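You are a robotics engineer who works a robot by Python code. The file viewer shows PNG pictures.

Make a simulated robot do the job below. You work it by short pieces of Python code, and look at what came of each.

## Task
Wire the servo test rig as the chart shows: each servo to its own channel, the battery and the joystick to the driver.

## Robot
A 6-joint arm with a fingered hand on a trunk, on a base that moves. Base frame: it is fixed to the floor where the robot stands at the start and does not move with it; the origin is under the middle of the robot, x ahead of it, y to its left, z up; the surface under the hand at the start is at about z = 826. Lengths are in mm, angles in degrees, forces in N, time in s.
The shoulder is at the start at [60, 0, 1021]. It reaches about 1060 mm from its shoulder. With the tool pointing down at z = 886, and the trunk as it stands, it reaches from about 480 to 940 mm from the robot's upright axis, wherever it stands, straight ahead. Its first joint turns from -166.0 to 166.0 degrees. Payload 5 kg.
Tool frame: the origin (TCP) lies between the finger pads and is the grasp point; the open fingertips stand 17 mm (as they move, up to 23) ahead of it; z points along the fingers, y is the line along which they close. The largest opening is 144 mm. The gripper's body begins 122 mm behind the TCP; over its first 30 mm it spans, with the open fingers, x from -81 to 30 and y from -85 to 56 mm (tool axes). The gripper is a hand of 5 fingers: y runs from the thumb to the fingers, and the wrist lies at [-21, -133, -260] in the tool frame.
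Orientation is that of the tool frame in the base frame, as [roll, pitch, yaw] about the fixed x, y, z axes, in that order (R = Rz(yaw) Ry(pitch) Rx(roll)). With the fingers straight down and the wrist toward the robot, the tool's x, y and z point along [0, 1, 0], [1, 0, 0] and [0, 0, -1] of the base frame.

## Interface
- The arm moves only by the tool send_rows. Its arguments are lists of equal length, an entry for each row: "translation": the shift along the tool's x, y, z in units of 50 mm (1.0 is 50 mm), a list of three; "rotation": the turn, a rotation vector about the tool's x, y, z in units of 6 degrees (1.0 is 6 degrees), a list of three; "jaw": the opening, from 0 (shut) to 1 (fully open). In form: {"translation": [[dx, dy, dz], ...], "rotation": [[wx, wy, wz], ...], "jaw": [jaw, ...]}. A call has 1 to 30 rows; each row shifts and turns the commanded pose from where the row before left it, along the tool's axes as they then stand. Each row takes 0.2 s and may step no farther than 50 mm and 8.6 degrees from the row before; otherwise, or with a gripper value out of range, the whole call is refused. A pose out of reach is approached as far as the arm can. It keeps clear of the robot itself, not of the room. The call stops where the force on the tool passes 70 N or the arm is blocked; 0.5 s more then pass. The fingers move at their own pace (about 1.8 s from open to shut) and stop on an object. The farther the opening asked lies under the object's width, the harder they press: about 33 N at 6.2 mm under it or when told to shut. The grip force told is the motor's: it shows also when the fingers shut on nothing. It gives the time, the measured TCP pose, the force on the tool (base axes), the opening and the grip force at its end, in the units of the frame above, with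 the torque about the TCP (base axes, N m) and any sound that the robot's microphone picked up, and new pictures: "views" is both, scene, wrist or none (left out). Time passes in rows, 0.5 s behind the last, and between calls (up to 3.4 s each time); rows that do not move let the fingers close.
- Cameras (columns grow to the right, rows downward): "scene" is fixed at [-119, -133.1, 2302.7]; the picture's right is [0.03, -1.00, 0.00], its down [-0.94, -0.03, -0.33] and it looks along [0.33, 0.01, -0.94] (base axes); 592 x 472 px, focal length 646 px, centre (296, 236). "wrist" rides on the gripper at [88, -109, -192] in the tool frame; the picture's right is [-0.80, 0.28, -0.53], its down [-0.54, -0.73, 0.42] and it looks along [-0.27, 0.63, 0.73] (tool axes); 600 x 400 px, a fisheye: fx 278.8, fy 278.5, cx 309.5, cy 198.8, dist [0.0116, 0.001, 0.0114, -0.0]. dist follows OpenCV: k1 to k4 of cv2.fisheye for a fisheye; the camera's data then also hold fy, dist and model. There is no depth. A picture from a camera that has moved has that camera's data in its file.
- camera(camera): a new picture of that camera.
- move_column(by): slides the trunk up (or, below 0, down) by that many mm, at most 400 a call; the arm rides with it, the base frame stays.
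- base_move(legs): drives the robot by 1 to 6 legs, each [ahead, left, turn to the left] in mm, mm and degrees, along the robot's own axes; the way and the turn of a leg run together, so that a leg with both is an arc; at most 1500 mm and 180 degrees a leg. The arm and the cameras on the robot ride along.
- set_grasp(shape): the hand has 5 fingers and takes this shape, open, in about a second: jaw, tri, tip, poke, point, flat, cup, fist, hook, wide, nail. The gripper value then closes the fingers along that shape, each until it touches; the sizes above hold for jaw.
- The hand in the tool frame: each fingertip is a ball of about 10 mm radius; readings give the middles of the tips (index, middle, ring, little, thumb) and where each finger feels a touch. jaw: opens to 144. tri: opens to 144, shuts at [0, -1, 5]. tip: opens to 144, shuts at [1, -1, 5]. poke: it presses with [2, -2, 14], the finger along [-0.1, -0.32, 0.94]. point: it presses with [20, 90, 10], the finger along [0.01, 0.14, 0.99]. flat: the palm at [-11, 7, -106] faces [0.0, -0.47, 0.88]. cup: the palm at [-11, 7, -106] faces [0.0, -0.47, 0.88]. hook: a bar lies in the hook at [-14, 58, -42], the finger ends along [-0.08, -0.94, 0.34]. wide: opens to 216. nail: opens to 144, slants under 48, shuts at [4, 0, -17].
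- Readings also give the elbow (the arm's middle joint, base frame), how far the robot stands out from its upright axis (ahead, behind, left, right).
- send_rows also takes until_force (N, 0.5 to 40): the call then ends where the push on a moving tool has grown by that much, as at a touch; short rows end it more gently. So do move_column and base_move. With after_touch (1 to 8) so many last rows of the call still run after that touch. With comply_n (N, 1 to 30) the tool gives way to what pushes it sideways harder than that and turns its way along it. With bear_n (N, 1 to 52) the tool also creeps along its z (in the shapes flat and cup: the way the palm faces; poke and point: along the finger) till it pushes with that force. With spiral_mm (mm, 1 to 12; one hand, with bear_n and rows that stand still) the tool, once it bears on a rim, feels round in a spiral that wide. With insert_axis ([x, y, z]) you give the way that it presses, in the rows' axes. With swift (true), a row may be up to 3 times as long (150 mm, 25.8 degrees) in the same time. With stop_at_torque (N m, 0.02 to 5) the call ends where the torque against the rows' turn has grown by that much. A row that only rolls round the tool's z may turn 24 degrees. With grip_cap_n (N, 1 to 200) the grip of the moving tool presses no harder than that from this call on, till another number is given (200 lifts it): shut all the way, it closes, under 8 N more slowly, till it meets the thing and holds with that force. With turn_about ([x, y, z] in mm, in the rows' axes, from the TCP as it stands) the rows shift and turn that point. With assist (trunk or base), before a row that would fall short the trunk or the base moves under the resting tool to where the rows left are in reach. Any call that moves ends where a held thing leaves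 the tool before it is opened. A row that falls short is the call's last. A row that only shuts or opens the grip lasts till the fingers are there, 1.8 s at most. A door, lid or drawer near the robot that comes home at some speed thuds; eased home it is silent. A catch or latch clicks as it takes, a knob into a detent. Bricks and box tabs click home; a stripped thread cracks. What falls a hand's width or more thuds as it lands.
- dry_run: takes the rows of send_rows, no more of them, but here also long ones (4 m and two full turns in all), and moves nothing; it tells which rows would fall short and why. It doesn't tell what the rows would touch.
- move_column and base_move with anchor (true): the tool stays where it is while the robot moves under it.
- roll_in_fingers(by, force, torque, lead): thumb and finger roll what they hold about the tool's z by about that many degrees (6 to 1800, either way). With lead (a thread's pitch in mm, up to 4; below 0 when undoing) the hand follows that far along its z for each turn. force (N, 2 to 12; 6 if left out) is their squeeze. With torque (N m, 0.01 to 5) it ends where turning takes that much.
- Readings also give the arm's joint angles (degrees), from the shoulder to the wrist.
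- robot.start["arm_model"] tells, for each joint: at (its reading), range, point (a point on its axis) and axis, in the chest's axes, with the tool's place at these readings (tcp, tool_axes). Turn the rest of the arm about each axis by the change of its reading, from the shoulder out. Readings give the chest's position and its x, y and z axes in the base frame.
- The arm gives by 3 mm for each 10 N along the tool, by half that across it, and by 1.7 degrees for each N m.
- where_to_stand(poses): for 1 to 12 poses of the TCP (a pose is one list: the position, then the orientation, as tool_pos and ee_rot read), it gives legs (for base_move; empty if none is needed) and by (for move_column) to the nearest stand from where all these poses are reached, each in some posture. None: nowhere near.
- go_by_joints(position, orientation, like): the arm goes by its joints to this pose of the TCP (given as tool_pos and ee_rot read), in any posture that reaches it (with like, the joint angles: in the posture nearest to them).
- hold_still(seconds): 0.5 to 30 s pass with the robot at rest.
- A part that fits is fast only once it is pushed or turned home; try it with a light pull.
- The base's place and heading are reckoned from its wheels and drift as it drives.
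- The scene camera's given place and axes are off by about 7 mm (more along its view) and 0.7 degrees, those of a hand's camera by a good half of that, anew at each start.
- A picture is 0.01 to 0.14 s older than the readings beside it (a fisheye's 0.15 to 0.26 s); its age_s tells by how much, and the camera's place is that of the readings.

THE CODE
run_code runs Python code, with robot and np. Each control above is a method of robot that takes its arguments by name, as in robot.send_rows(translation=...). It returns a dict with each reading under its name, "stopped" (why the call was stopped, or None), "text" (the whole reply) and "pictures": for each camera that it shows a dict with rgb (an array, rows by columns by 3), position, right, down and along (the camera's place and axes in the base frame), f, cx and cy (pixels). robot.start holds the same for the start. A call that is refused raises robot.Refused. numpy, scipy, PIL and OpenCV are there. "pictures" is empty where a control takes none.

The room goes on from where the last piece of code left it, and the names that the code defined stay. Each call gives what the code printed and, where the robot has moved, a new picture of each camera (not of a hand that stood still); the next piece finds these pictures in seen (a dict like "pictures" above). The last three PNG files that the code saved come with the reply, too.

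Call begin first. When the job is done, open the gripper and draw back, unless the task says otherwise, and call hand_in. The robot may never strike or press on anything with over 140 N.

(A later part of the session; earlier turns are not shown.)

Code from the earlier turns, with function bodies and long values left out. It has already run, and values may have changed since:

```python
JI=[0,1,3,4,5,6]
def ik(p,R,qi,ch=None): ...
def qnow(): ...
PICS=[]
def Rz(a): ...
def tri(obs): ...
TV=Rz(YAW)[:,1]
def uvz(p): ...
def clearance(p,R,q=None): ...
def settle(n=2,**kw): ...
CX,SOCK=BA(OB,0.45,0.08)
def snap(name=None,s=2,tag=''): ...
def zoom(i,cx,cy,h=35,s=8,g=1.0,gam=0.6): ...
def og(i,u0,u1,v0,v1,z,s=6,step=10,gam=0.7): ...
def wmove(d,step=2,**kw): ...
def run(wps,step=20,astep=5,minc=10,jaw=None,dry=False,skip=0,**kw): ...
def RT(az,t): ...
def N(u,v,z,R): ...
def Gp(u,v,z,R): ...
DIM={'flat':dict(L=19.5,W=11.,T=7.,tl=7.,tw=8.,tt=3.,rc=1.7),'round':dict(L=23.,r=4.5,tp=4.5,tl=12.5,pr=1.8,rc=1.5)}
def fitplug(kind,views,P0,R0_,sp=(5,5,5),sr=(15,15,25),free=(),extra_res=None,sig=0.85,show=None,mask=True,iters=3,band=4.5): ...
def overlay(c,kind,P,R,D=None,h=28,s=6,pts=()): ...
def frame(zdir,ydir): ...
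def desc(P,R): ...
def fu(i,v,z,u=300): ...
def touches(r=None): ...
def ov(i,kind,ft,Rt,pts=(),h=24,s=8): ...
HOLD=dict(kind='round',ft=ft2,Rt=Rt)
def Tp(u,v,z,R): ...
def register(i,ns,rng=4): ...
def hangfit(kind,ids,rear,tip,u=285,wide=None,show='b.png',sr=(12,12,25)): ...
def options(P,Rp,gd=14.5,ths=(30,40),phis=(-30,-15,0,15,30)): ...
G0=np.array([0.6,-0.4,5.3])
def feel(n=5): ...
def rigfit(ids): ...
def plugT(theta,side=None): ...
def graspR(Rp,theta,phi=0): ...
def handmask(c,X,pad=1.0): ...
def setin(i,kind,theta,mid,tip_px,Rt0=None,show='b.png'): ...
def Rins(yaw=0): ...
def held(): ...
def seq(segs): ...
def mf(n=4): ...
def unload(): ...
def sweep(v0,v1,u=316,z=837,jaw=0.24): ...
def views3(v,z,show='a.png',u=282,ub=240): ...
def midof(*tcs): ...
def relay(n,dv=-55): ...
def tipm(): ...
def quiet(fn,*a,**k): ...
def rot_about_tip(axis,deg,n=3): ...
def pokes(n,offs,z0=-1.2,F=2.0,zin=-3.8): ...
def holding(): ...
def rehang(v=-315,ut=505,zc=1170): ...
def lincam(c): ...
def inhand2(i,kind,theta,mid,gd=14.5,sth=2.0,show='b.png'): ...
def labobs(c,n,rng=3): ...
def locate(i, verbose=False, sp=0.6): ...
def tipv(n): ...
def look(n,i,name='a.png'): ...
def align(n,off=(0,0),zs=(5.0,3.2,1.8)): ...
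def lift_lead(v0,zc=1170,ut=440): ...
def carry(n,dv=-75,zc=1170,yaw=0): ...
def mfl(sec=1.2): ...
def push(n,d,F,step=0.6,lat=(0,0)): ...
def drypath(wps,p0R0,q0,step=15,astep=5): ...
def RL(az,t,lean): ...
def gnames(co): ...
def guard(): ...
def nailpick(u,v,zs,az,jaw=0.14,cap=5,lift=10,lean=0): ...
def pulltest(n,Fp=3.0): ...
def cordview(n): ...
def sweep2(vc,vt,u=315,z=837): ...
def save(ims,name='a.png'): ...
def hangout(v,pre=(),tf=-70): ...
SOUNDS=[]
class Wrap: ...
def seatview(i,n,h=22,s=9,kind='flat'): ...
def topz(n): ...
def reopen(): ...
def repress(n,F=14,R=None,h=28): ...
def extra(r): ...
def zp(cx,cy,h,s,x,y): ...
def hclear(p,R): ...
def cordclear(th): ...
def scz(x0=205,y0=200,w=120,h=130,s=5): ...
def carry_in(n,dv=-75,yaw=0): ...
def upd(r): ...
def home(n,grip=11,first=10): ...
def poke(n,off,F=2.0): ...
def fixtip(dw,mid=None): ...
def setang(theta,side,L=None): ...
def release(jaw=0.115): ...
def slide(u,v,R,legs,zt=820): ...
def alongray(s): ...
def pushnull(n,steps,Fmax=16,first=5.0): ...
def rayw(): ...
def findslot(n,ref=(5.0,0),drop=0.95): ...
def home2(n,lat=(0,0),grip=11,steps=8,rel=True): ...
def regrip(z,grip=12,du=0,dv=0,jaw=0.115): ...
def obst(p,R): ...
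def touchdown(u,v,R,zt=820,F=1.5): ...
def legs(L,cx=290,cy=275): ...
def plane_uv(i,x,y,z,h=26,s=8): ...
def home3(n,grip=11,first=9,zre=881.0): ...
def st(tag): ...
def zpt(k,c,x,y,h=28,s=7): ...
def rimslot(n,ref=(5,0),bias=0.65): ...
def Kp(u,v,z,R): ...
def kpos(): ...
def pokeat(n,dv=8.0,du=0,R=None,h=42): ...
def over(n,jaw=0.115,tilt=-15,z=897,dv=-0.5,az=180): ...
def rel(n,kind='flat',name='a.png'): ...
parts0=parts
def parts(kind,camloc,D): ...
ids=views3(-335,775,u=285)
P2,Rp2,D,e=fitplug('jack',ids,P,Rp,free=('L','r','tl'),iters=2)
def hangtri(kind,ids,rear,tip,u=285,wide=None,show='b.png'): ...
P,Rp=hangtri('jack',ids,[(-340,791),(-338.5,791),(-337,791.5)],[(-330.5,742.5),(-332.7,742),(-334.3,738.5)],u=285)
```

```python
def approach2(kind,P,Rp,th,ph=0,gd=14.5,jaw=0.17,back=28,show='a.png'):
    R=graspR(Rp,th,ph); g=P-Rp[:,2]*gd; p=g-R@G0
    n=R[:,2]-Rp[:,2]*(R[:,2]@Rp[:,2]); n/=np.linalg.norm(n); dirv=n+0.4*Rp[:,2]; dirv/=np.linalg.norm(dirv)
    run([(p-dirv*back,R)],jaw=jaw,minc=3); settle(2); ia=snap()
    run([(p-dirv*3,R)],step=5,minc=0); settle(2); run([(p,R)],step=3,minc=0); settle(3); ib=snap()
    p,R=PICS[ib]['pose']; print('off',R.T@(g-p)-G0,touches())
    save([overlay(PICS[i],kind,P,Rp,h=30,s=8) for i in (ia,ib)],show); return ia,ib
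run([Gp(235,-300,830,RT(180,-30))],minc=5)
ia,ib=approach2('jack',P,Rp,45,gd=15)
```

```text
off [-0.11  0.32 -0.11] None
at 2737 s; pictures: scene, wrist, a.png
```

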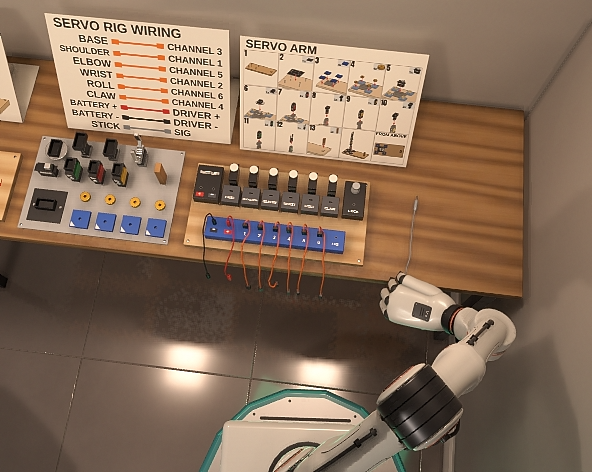

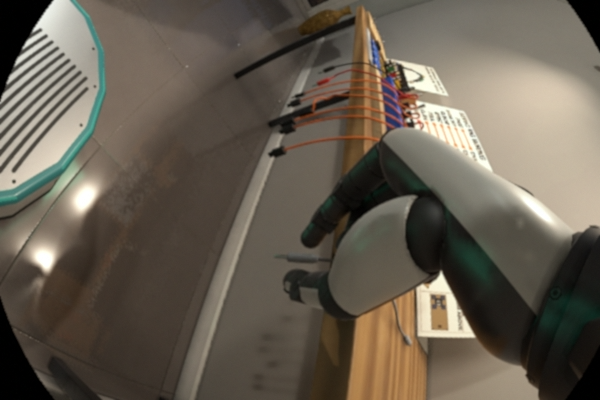

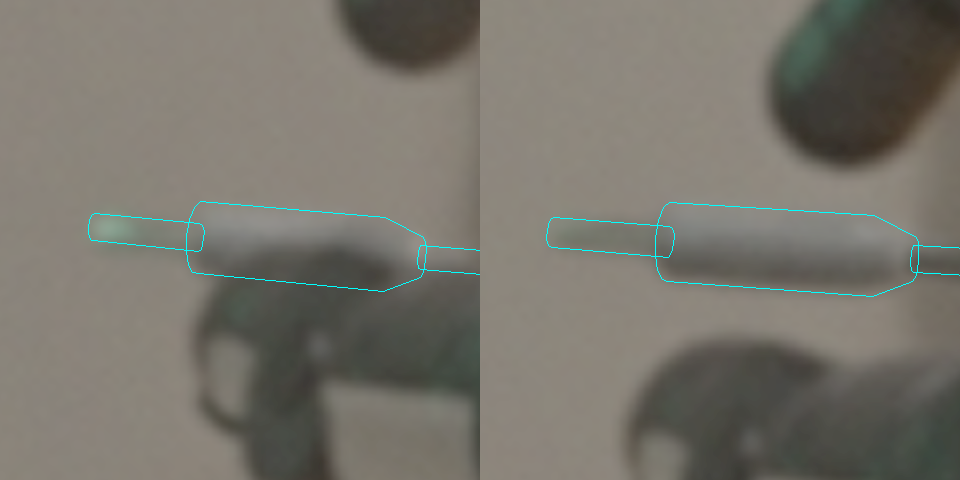

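```python
settle(6,jaw=0,grip_cap_n=7); tc=feel(4); i=snap()
mid=midof(tc); Rt=plugT(45); HOLD.update(kind='jack',ft=mid+Rt[:,2]*15,Rt=Rt,mid=mid); print(mid)
save([ov(i,'jack',HOLD['ft'],HOLD['Rt'],h=26,s=10),zoom(i,297,260,26,10)])
```

```text
touch [ 1.    5.68  4.82  0.95 -2.95  3.97] tips [  1.   12.8   5.6   0.2 -12.    3.8] rel [ 0.   -7.12 -0.78  0.75  9.05  0.17] w 7.9 g 7.1
[0.79 1.36 4.8 ]
at 2742 s; pictures: scene, wrist, a.png
```

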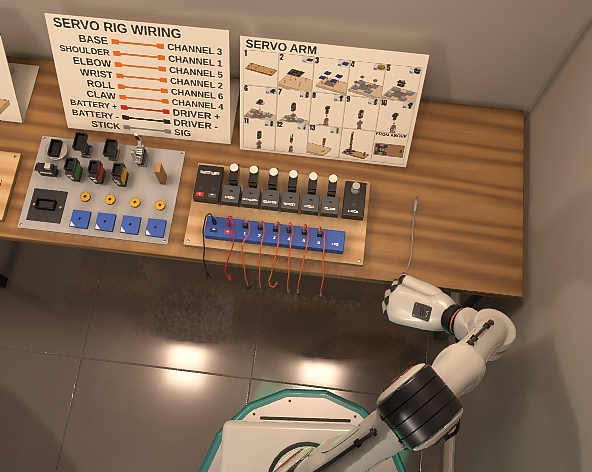

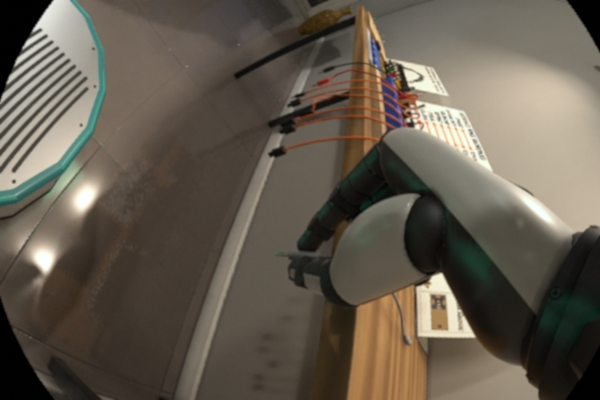

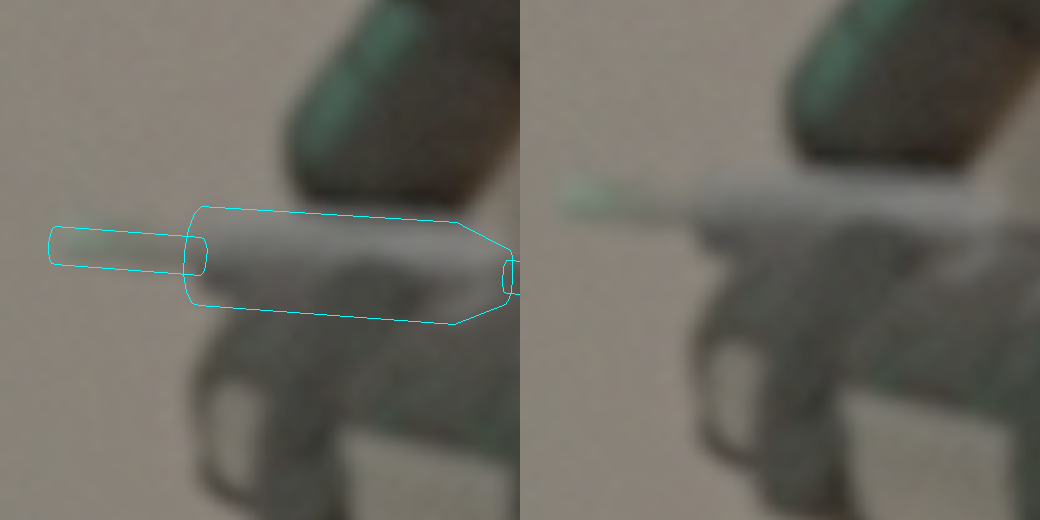

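```python
run([Gp(276,-333,820,RT(180,-32)),Gp(275,-325,882,RT(180,-37))],step=12,minc=3); settle(2); tc2=feel(3); i=snap()
save([ov(i,'jack',HOLD['ft'],HOLD['Rt'],h=26,s=10),zoom(i,297,260,26,10)])
```

```text
touch [ 0.87  6.2   5.07  1.33 -2.73  3.87] tips [  1.   12.8   5.6   0.2 -12.    3.8] rel [-0.13 -6.6  -0.53  1.13  9.27  0.07] w 7.9 g 7.1
at 2746 s; pictures: scene, wrist, a.png
```

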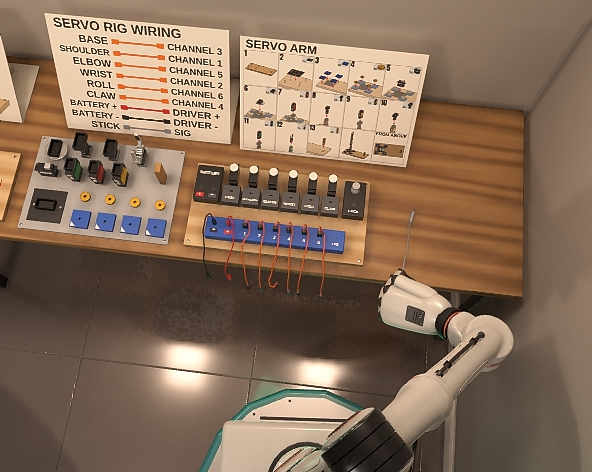

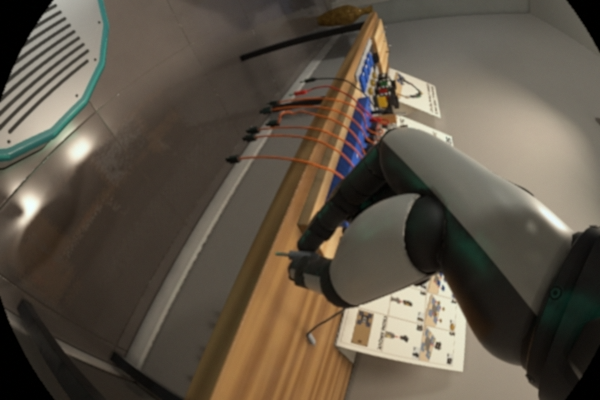

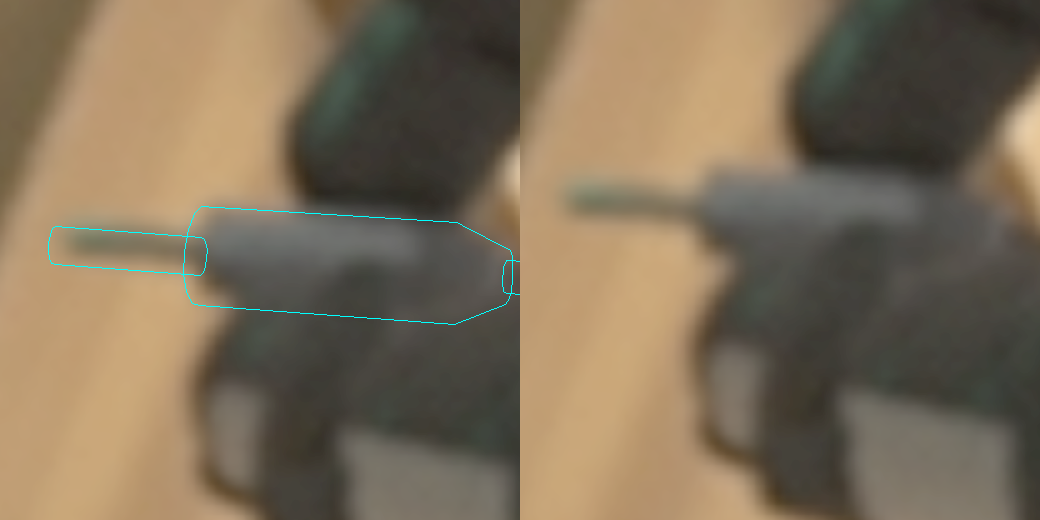

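```python
inhand2(i,'jack',45,midof(tc,tc2),gd=14)
ok=lift_lead(-325); print(ok)
save([scz(330,120,160,200,4)],'a.png')
```

```text
in hand: theta 46.1 side -7.4 gd 13.5 wide [0.09 0.99 0.09] tip [20.9  -1.66 23.28] err 17.2
True
at 2751 s; pictures: scene, wrist, b.png, a.png
```

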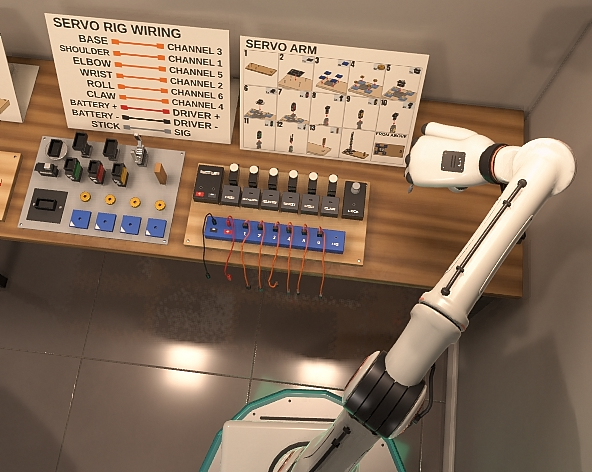

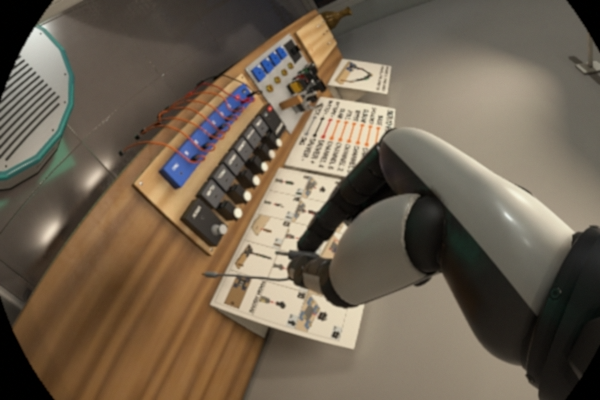

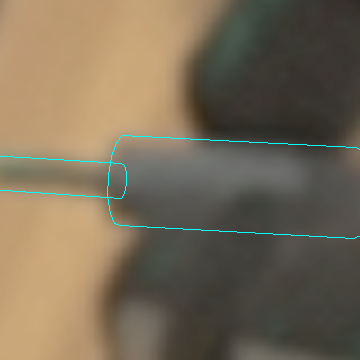

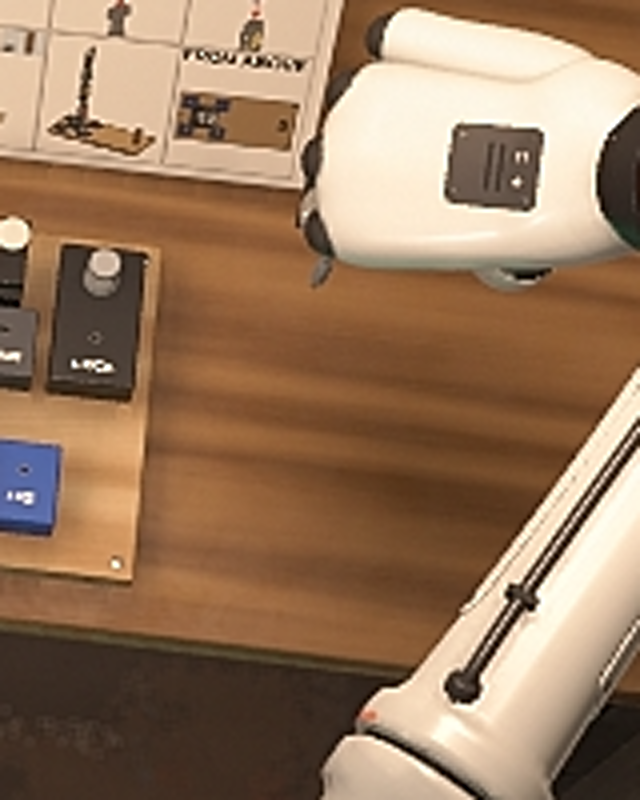

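```python
print(uvz(Rins(0)[:,2]),obst(*Tp(*SOCK['SIG'],Rins(0))))
ok=carry('SIG',dv=-70); t,i,k=tipv('SIG'); print(ok,t,k,touches()); look('SIG',i)
```

```text
[ 0.72  0.1  -0.69] {'knob': (104, 1), 'servos': (97, 0), 'box': (46, 1), 'board': (41, 1), 'chart': (217, 1)}
True [0.96 0.52 4.89] 5 [[0.5, 5.2, 5.7], None, None, None, [0.8, -3.1, 4.2]]
at 2764 s; pictures: scene, wrist, a.png
```

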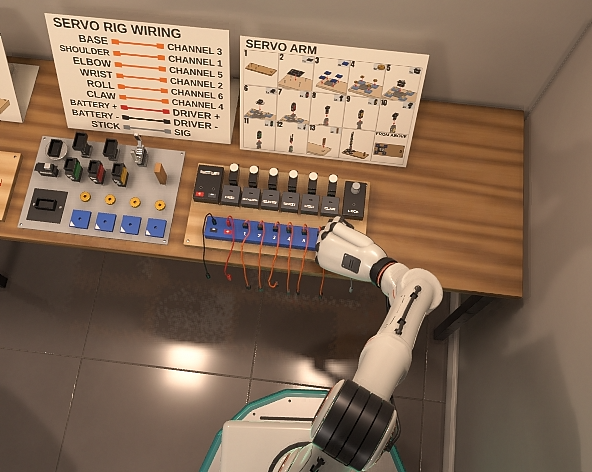

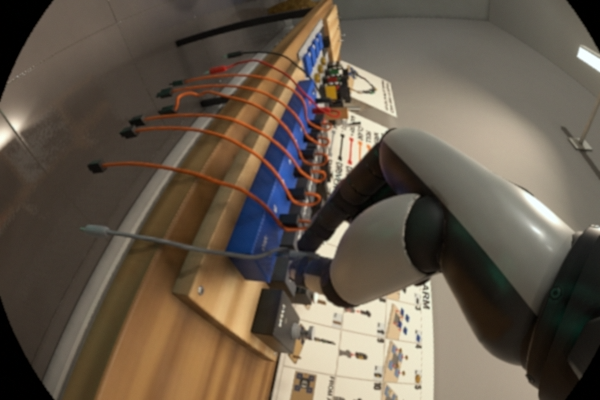

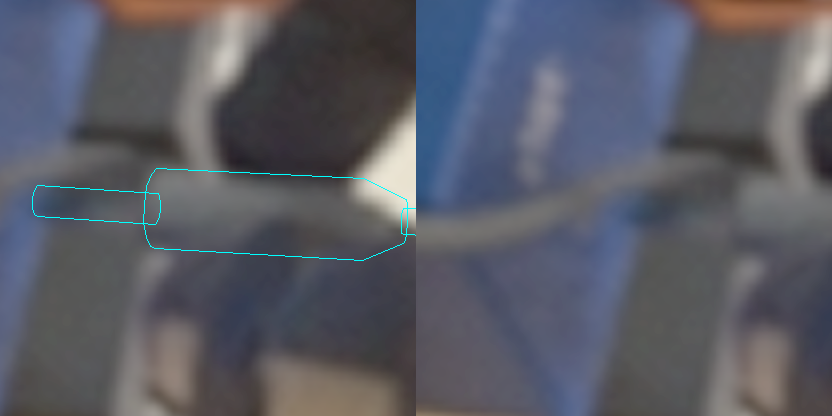

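```python
a_=og(i,360,420,-200,-140,865.4,9)
wmove([0,0,12],step=3); settle(2); i2=snap(); b_=og(i2,360,420,-200,-140,865.4,9)
save([a_,b_],'a.png'); save([zoom(i,275,250,60,6),zoom(i2,275,250,60,6)],'b.png')
```

```text
at 2766 s; pictures: scene, wrist, a.png, b.png
```

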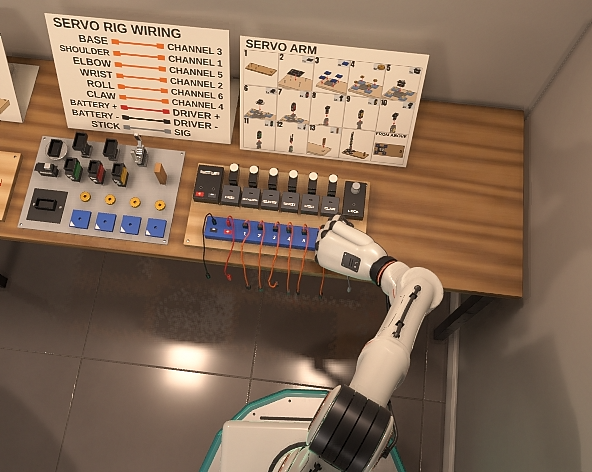

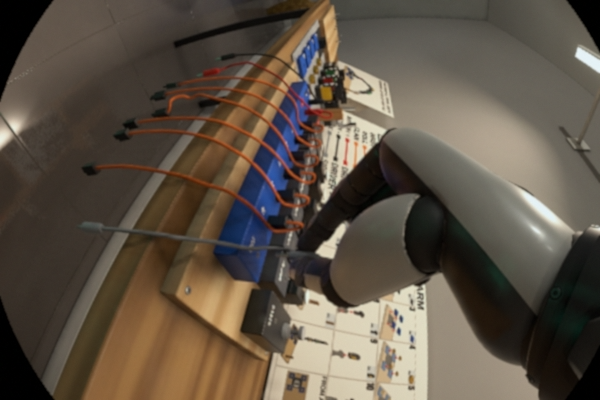

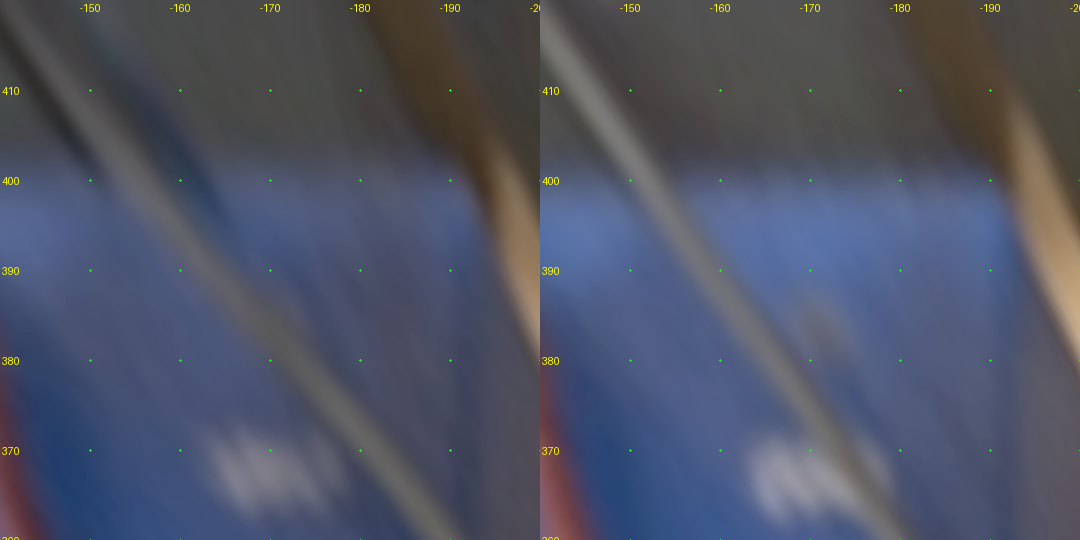

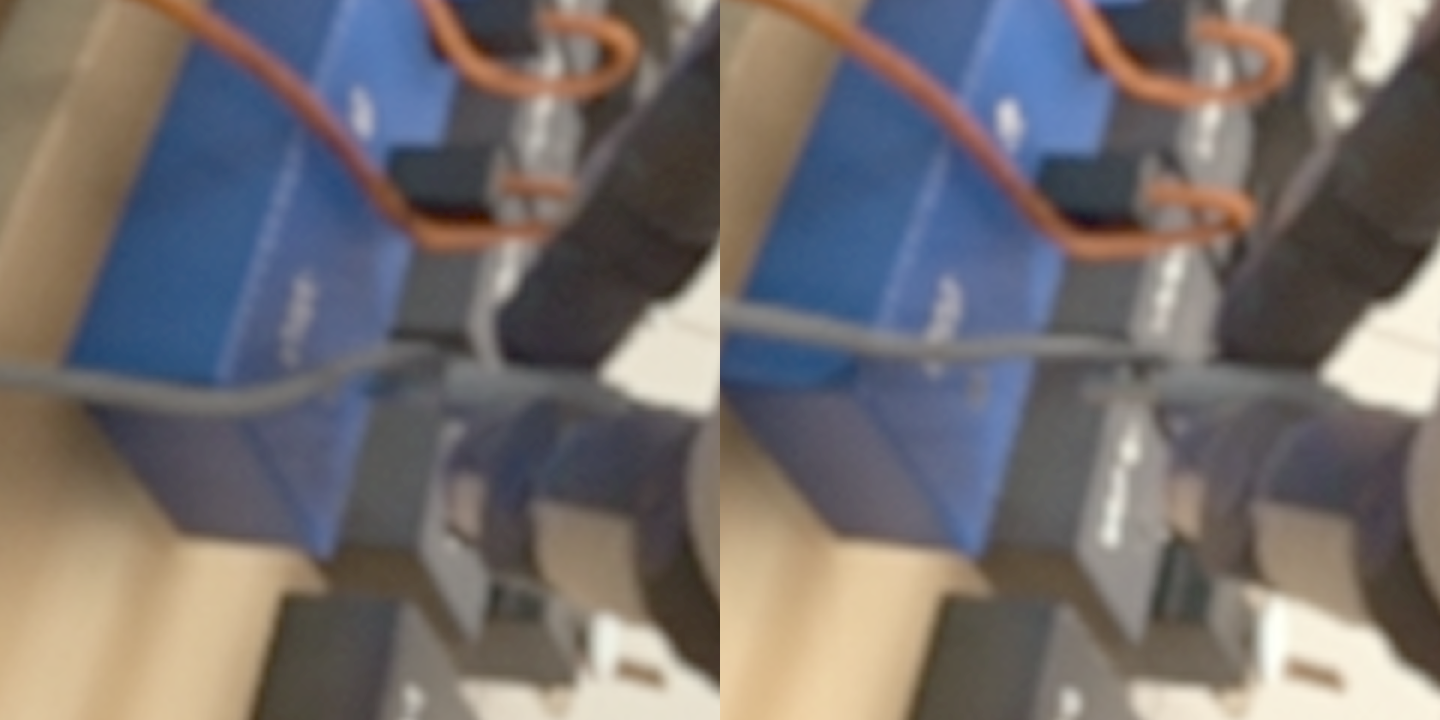

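```python
s_=SOCK['SIG']; Ri=Rins(-35); print(obst(*Tp(s_[0],s_[1]-50,s_[2]+4,Ri)))
run([Tp(s_[0],s_[1]-25,s_[2]+20,Rins(-15)),Tp(s_[0],s_[1]-55,s_[2]+14,Ri),Tp(s_[0],s_[1]-55,s_[2]+2,Ri)],step=8,minc=3); settle(1); i0=snap()
run([Tp(s_[0],s_[1]-35,s_[2]+7,Ri),Tp(s_[0],s_[1],s_[2]+7,Ri)],step=6,minc=-5); settle(2)
t,i,k=tipv('SIG'); print(t,k,touches()); save([zoom(i0,275,250,60,6),zoom(i,275,250,60,6)],'b.png'); look('SIG',i)
```

```text
{'knob': (98, 0), 'servos': (99, 0), 'box': (45, 0), 'board': (45, 1), 'chart': (214, 0)}
[0.88 0.97 5.77] 3 [[1.0, 5.7, 4.9], None, None, None, [1.0, -2.8, 3.8]]
at 2772 s; pictures: scene, wrist, b.png, a.png
```

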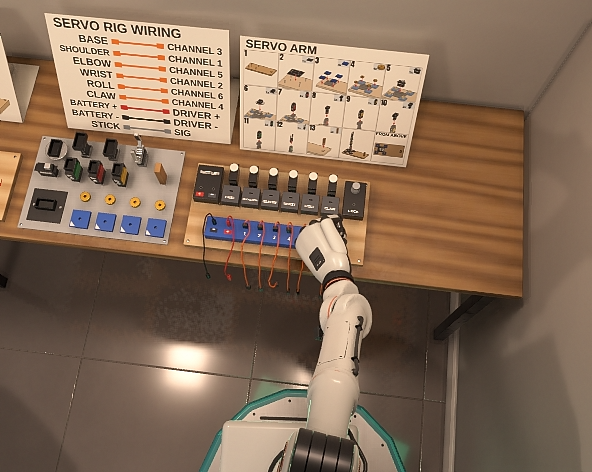

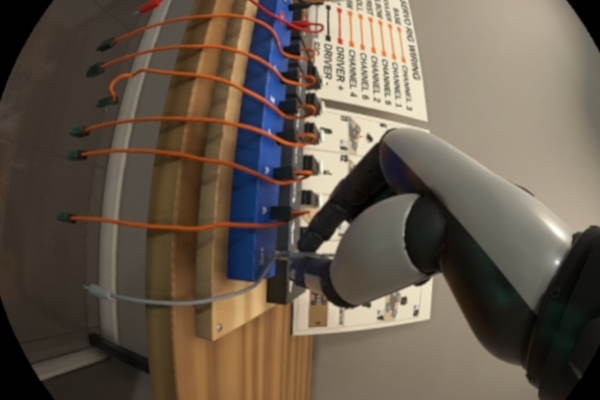

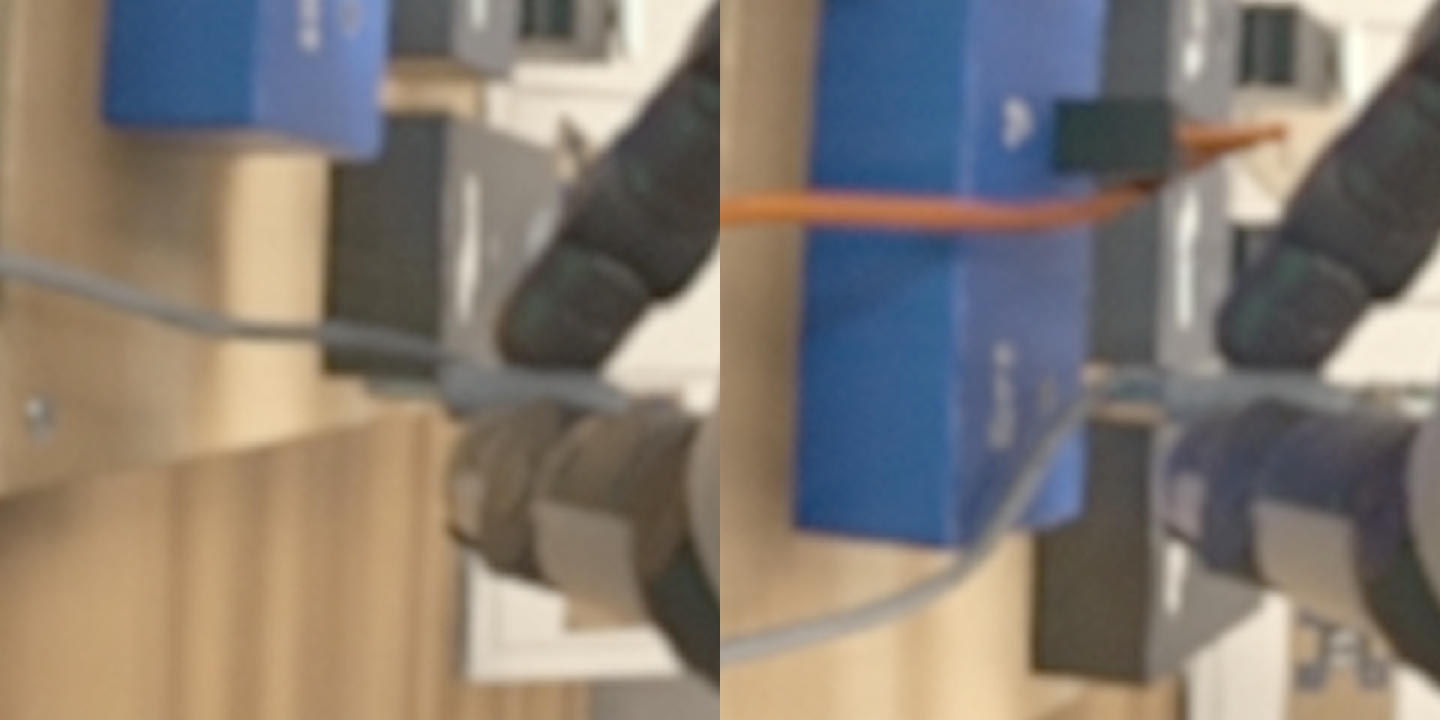

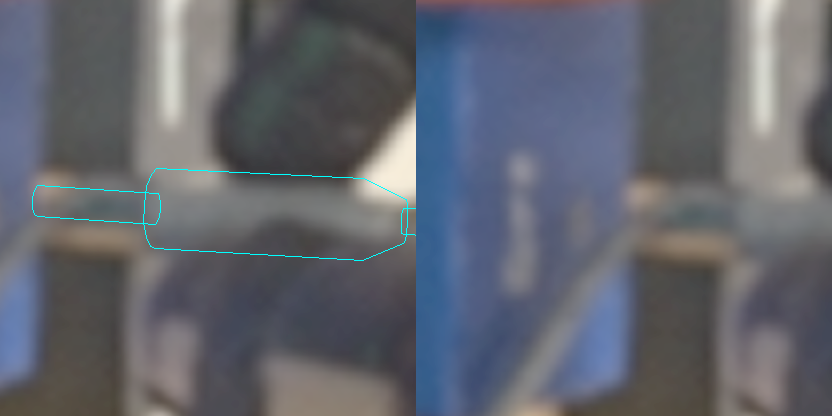

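```python
k0=len(SOUNDS)
t,i=align('SIG',(0,5),zs=(4,2.5)); t,f,i=poke('SIG',(0,5.5)); look('SIG',i,'b.png'); print(rayw())
t,f,i=poke('SIG',(0,0)); look('SIG',i)
```

```text
aligned [-0.    4.86  1.93] 5
poke (0, 5.5) -> [ 0.13  5.63 -0.13] 5 F [ 0.02 -0.37  1.07] z0 0.03 
[ 0.94 -0.06 -0.35]
poke (0, 0) -> [-0.27  0.25 -3.6 ] 6 F [0.61 0.4  0.35] z0 -3.55
at 2786 s; pictures: scene, wrist, b.png, a.png
```

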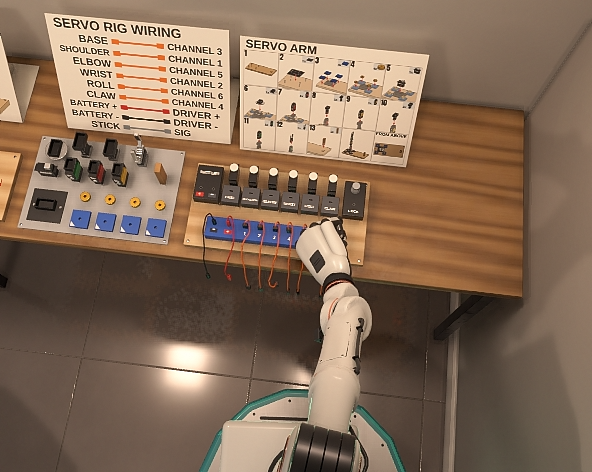

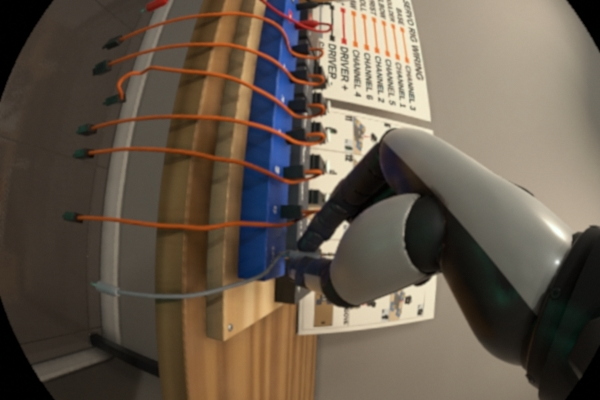

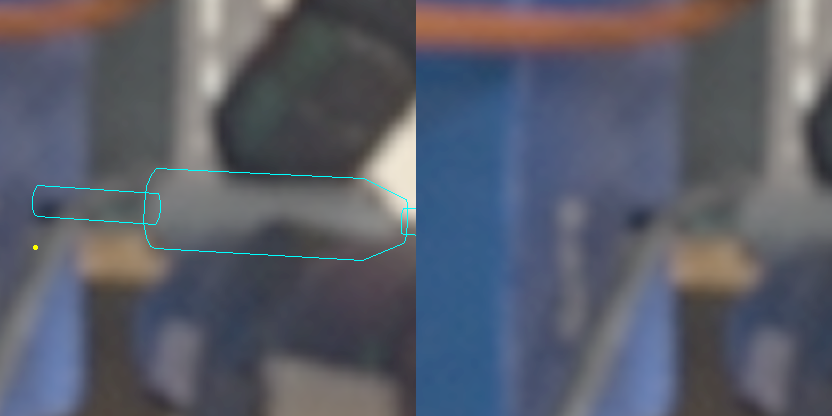

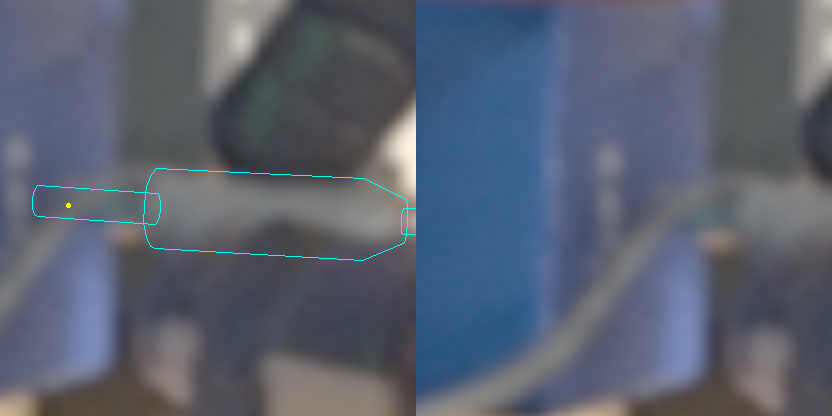

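```python
s_=SOCK['SIG']
wmove([0,0,20],step=2); settle(1); i0=snap()
for yw in (-60,-75,-90):
    p,R=Tp(*s_,Rins(yw)); q,e=ik(p,R,qnow()); print(yw,q[JI].round(),round(e,1),obst(p,R),clearance(p,R,q))
save([zoom(i0,275,250,60,6)],'b.png')
```

```text
-60 [ -7.   2. 141.  51. -35. -72.] 0.0 {'knob': (98, 0), 'servos': (82, 10), 'box': (40, 0), 'board': (41, 1), 'chart': (208, 0)} {'table': (59, 1), 'rwall': (420, 21), 'bwall': (395, 10), 'chart': (216, 0), 'rig': (47, 0), 'kit': (280, 4)}
-75 [-14.   7. 135.  85. -48. -83.] 0.0 {'knob': (89, 10), 'servos': (76, 10), 'box': (38, 0), 'board': (41, 1), 'chart': (204, 2)} {'table': (59, 1), 'rwall': (438, 21), 'bwall': (387, 10), 'chart': (212, 2), 'rig': (44, 2), 'kit': (221, 19)}
-90 [-19.  14. 125. 108. -62. -85.] 0.0 {'knob': (81, 10), 'servos': (72, 2), 'box': (37, 0), 'board': (41, 1), 'chart': (200, 2)} {'table': (59, 1), 'rwall': (457, 1), 'bwall': (382, 10), 'chart': (207, 2), 'rig': (41, 2), 'kit': (168, 19)}
at 2789 s; pictures: scene, wrist, b.png
```

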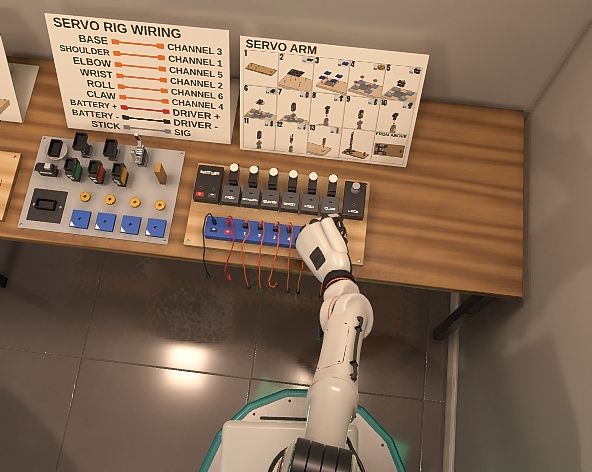

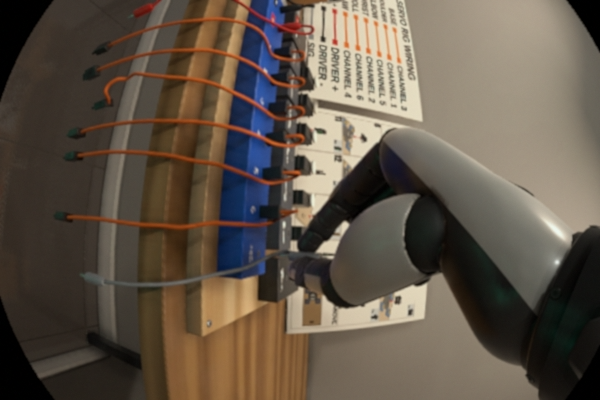

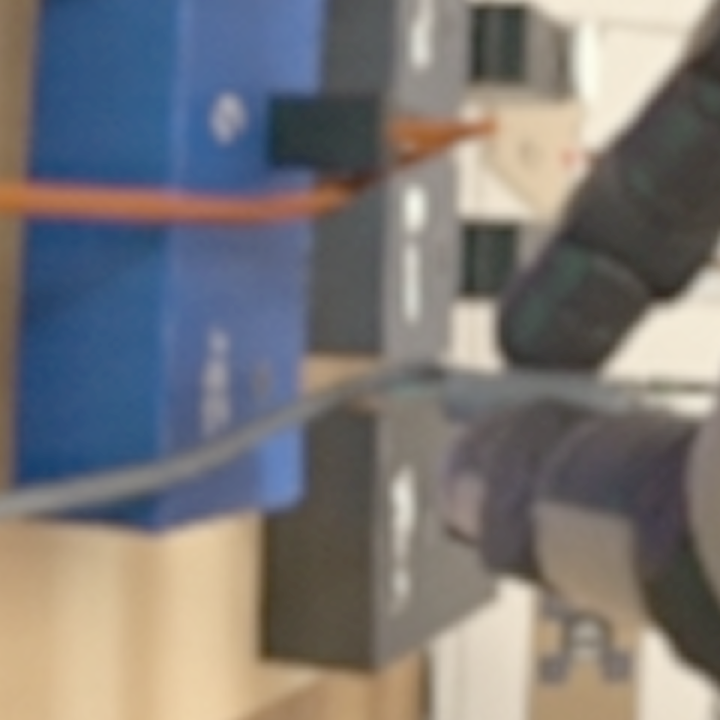

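```python
s_=SOCK['SIG']; Ri=Rins(-70)
run([Tp(s_[0]-4,s_[1]+3,s_[2]+22,Rins(-45)),Tp(s_[0]-4,s_[1]+3,s_[2]+22,Ri)],step=8,astep=3,minc=3); settle(1); i0=snap()
run([Tp(s_[0]-2,s_[1]+2,s_[2]+7,Ri)],step=4,minc=-5); settle(2)
t,i,k=tipv('SIG'); print(t,k,touches()); save([zoom(i0,275,250,60,6),zoom(i,275,250,60,6)],'b.png'); look('SIG',i)
```

```text
[-1.97  1.17  7.2 ] 5 [[1.0, 5.7, 5.0], None, None, None, [-0.3, -2.8, 4.1]]
at 2794 s; pictures: scene, wrist, b.png, a.png
```

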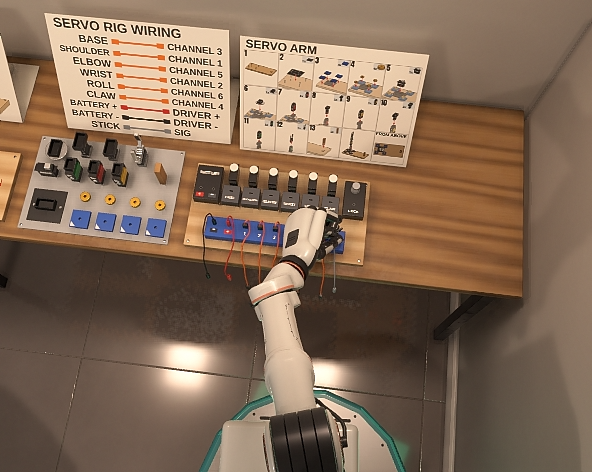

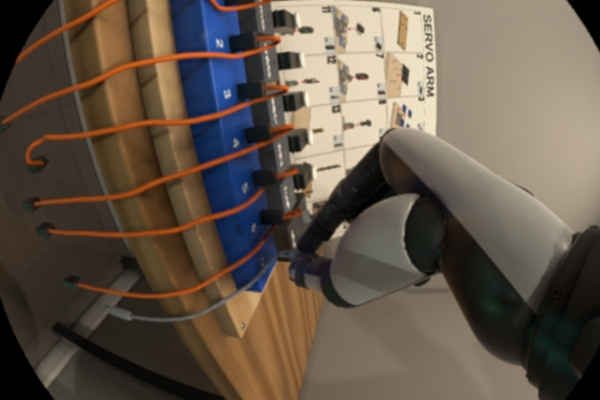

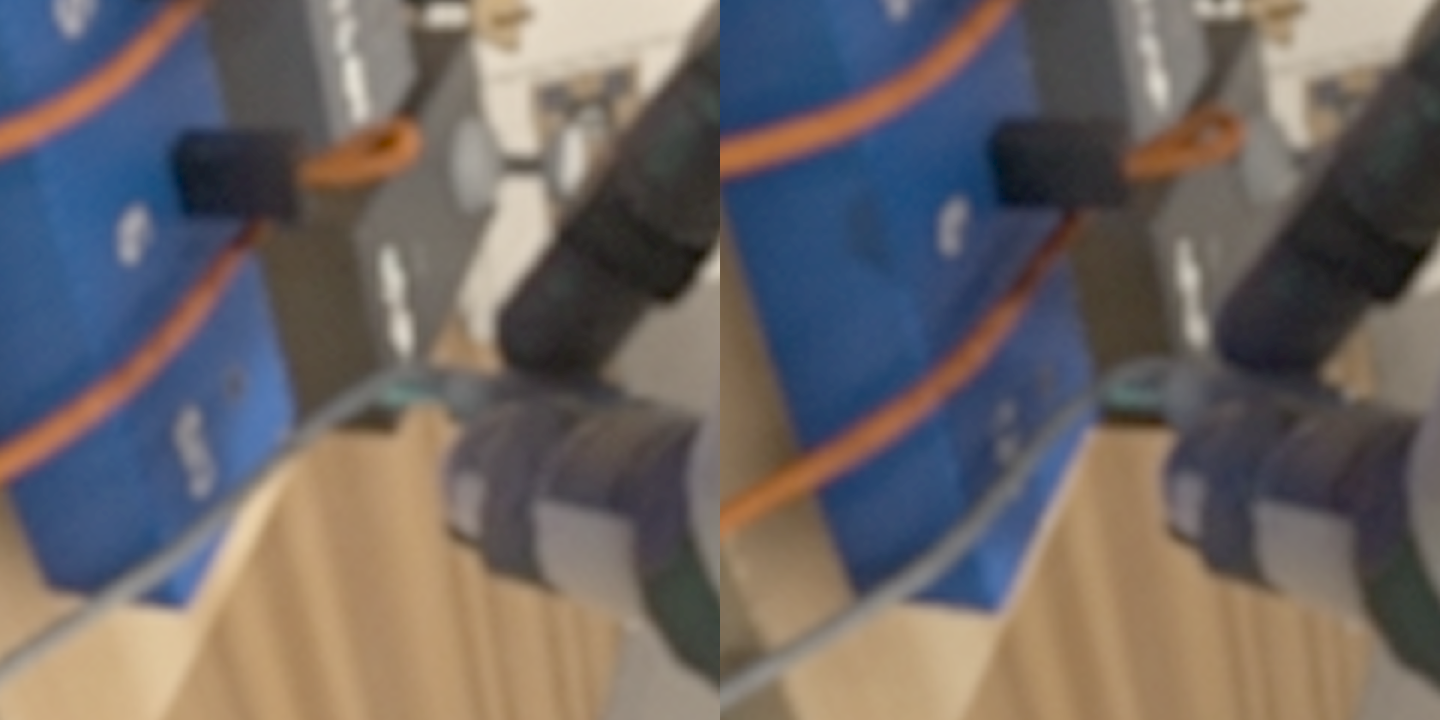

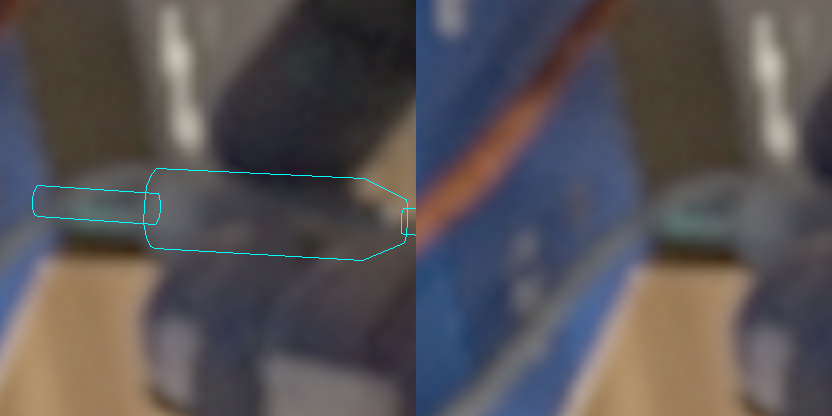

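```python
s_=SOCK['SIG']
ok=seq([([Tp(s_[0],s_[1]-10,s_[2]+25,Rins(-50)),Tp(360,-215,890,Rins(-15)),Gp(300,-235,920,RT(180,-30)),Gp(250,-235,925,RT(180,-20))],dict(step=12,astep=3,minc=3))]); settle(3); i0=snap()
R_=Rz(-55)@RT(180,-25)
ok=seq([([Gp(250,-235,925,R_)],dict(step=12,astep=4,minc=3))]); settle(3); i1=snap()
save([zoom(i0,265,260,70,5),zoom(i1,265,260,70,5)],'b.png')
```

```text
at 2808 s; pictures: scene, wrist, b.png
```

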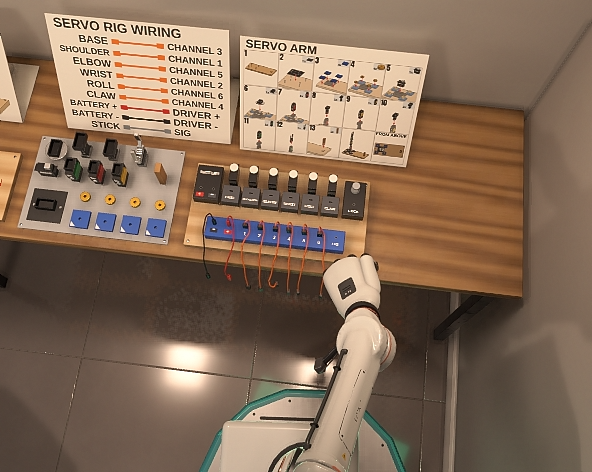

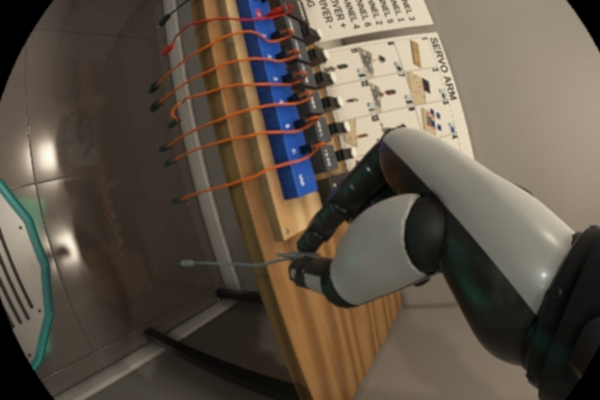

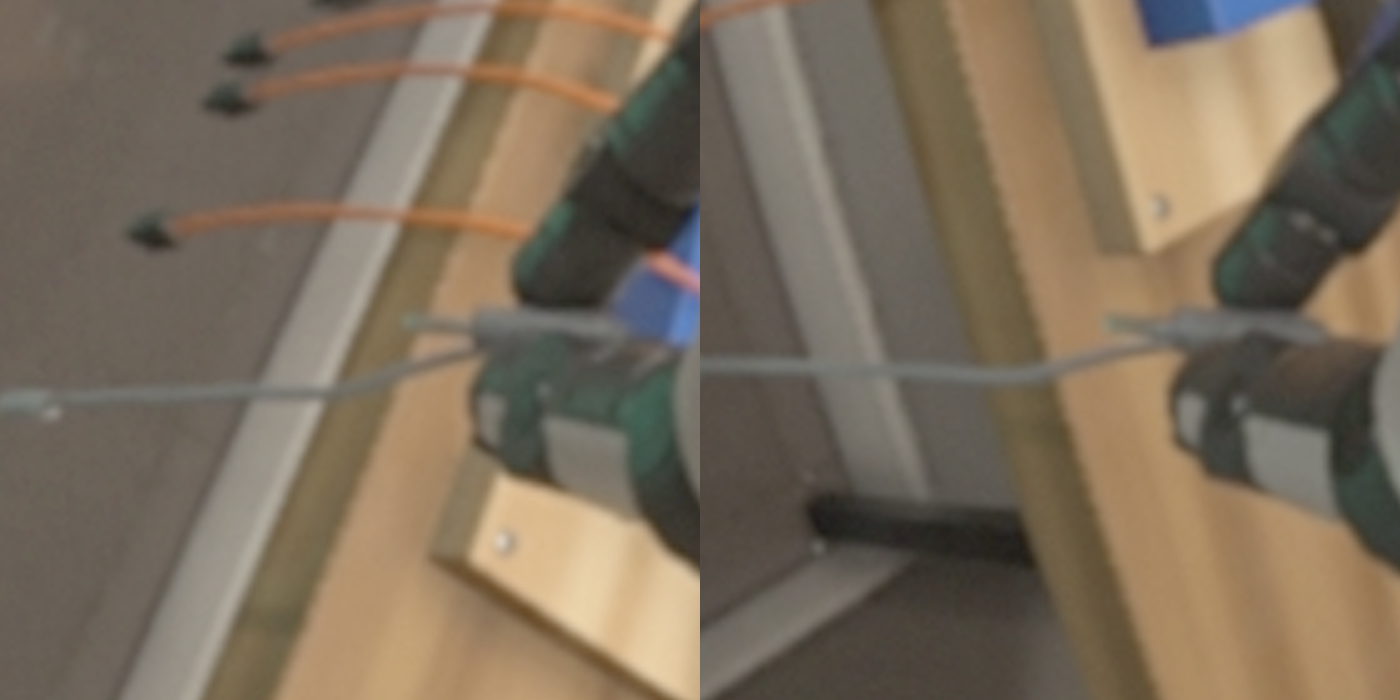

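```python
s_=SOCK['SIG']; R_=Rz(-68)@RT(180,-28); Ri=Rins(-70); ims=[]
for wps in ([Gp(270,-235,918,R_),Gp(350,-232,908,R_)],[Tp(s_[0]+2,s_[1]-40,s_[2]+14,R_)],[Tp(s_[0],s_[1]-5,s_[2]+12,Rz(-68)@RT(180,-36)),Tp(s_[0]-1,s_[1]+1,s_[2]+7,Ri)]):
    ok=seq([(wps,dict(step=10,astep=3,minc=-5))]); settle(1); ims.append(zoom(snap(),275,255,55,6))
    if not ok: break
save(ims,'b.png'); t,i,k=tipv('SIG'); print(t,k,touches())
```

```text
Traceback (most recent call last):
  File "code334", line 3, in <module>
    ok=seq([(wps,dict(step=10,astep=3,minc=-5))]); settle(1); ims.append(zoom(snap(),275,255,55,6))
  File "code83", line 24, in seq
    r=run(wps,**kw)
  File "code37", line 9, in run
    if E.max()>1 or min(v[0] for v in cl.values())<minc or dq>25: raise RuntimeError(f'run: E {E.max():.1f} dq {dq:.0f} {cl} {Q[E.argmax()]}')
                                                                  ^^^^^^^^^^^^^^^^^^^^^^^^^^^^^^^^^^^^^^^^^^^^^^^^^^^^^^^^^^^^^^^^^^^^^^^^^^^^
RuntimeError: run: E 13.8 dq 15 {'table': (78, 1, 14), 'rwall': (339, 18, 0), 'bwall': (416, 12, 14), 'chart': (244, 10, 14), 'rig': (84, 2, 14), 'kit': (361, 19, 14)} [  11.85   -6.26    0.    135.88 -164.     -5.33  127.98]
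at 2808 s; pictures: none, as the robot has not moved
```

```python
print(qnow()[JI].round())
Ri=Rins(-70); s_=SOCK['SIG']
wa=[Gp(250,-235,925,Rz(-25)@RT(180,-28)),Gp(250,-235,925,Rins(-25)),Gp(255,-235,922,Ri)]
run(wa+[Gp(350,-232,912,Ri),Tp(s_[0]+2,s_[1]-40,s_[2]+14,Ri),Tp(s_[0]-1,s_[1]+1,s_[2]+7,Ri)],step=10,astep=3,dry=True)
```

```text
[  21.  -24.  146. -130.  -25.   91.]
55 E 68.8 dq 64.0 {'table': (66, 1, 54), 'rwall': (238, 26, 18), 'bwall': (387, 10, 49), 'chart': (217, 2, 51), 'rig': (49, 0, 54), 'kit': (242, 19, 54)}
[[  21.  -24.  147. -130.  -25.   92.]
 [  33.  -18.  143. -108.  -50.   56.]
 [  43.  -14.  147.  -86.  -64.   26.]
 [  17.  -23.  147. -127.  -15.   76.]
 [  13.  -19.  147. -164.   -0.  119.]
 [  -4.   -3.  144. -133.   36.   79.]
 [ -12.    4.  137. -126.   43.   75.]] [ -12.    4.  137. -126.   43.   75.]
at 2808 s; pictures: none, as the robot has not moved
```

```python
s_=SOCK['SIG']; Ri=Rins(-75); ims=[]
W=[[Gp(250,-235,935,Rz(-25)@RT(180,-25)),Gp(330,-235,950,Rz(-20)@RT(180,-35)),Tp(s_[0]-20,s_[1]-45,s_[2]+58,Rins(-25))],[Tp(s_[0]-15,s_[1]-35,s_[2]+58,Ri)],[Tp(s_[0]-3,s_[1]-5,s_[2]+25,Ri),Tp(s_[0]-1,s_[1]+1,s_[2]+7,Ri)]]
run(sum(W,[]),step=10,astep=3,dry=True)
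```

```text
49 E 0.0 dq 18.0 {'table': (66, 1, 48), 'rwall': (259, 18, 10), 'bwall': (388, 10, 48), 'chart': (215, 2, 48), 'rig': (49, 0, 48), 'kit': (223, 19, 48)}
[[  21.  -24.  147. -130.  -25.   92.]
 [  33.  -18.  141. -111.  -52.   62.]
 [  31.  -11.  135. -105.  -54.   49.]
 [  27.   -7.  140.  -72.  -46.   13.]
 [   9.  -12.  144.  -12.  -17.  -37.]
 [  -8.   -5.  138.   84.  -38.  -98.]
 [ -15.    7.  134.   86.  -47.  -85.]] [-15.   7. 134.  86. -47. -85.]
at 2808 s; pictures: none, as the robot has not moved
```

```python
ims=[]
for wps in W:
    ok=seq([(wps,dict(step=10,astep=3,minc=-5))]); settle(1); ims.append(zoom(snap(),275,255,55,6))
    if not ok: break
save(ims,'b.png'); t,i,k=tipv('SIG'); print(t,k,touches())
```

```text
[-0.03  1.02  6.51] 2 [[1.6, 6.3, 5.4], None, None, None, [-0.3, -2.7, 4.3]]
at 2820 s; pictures: scene, wrist, b.png
```

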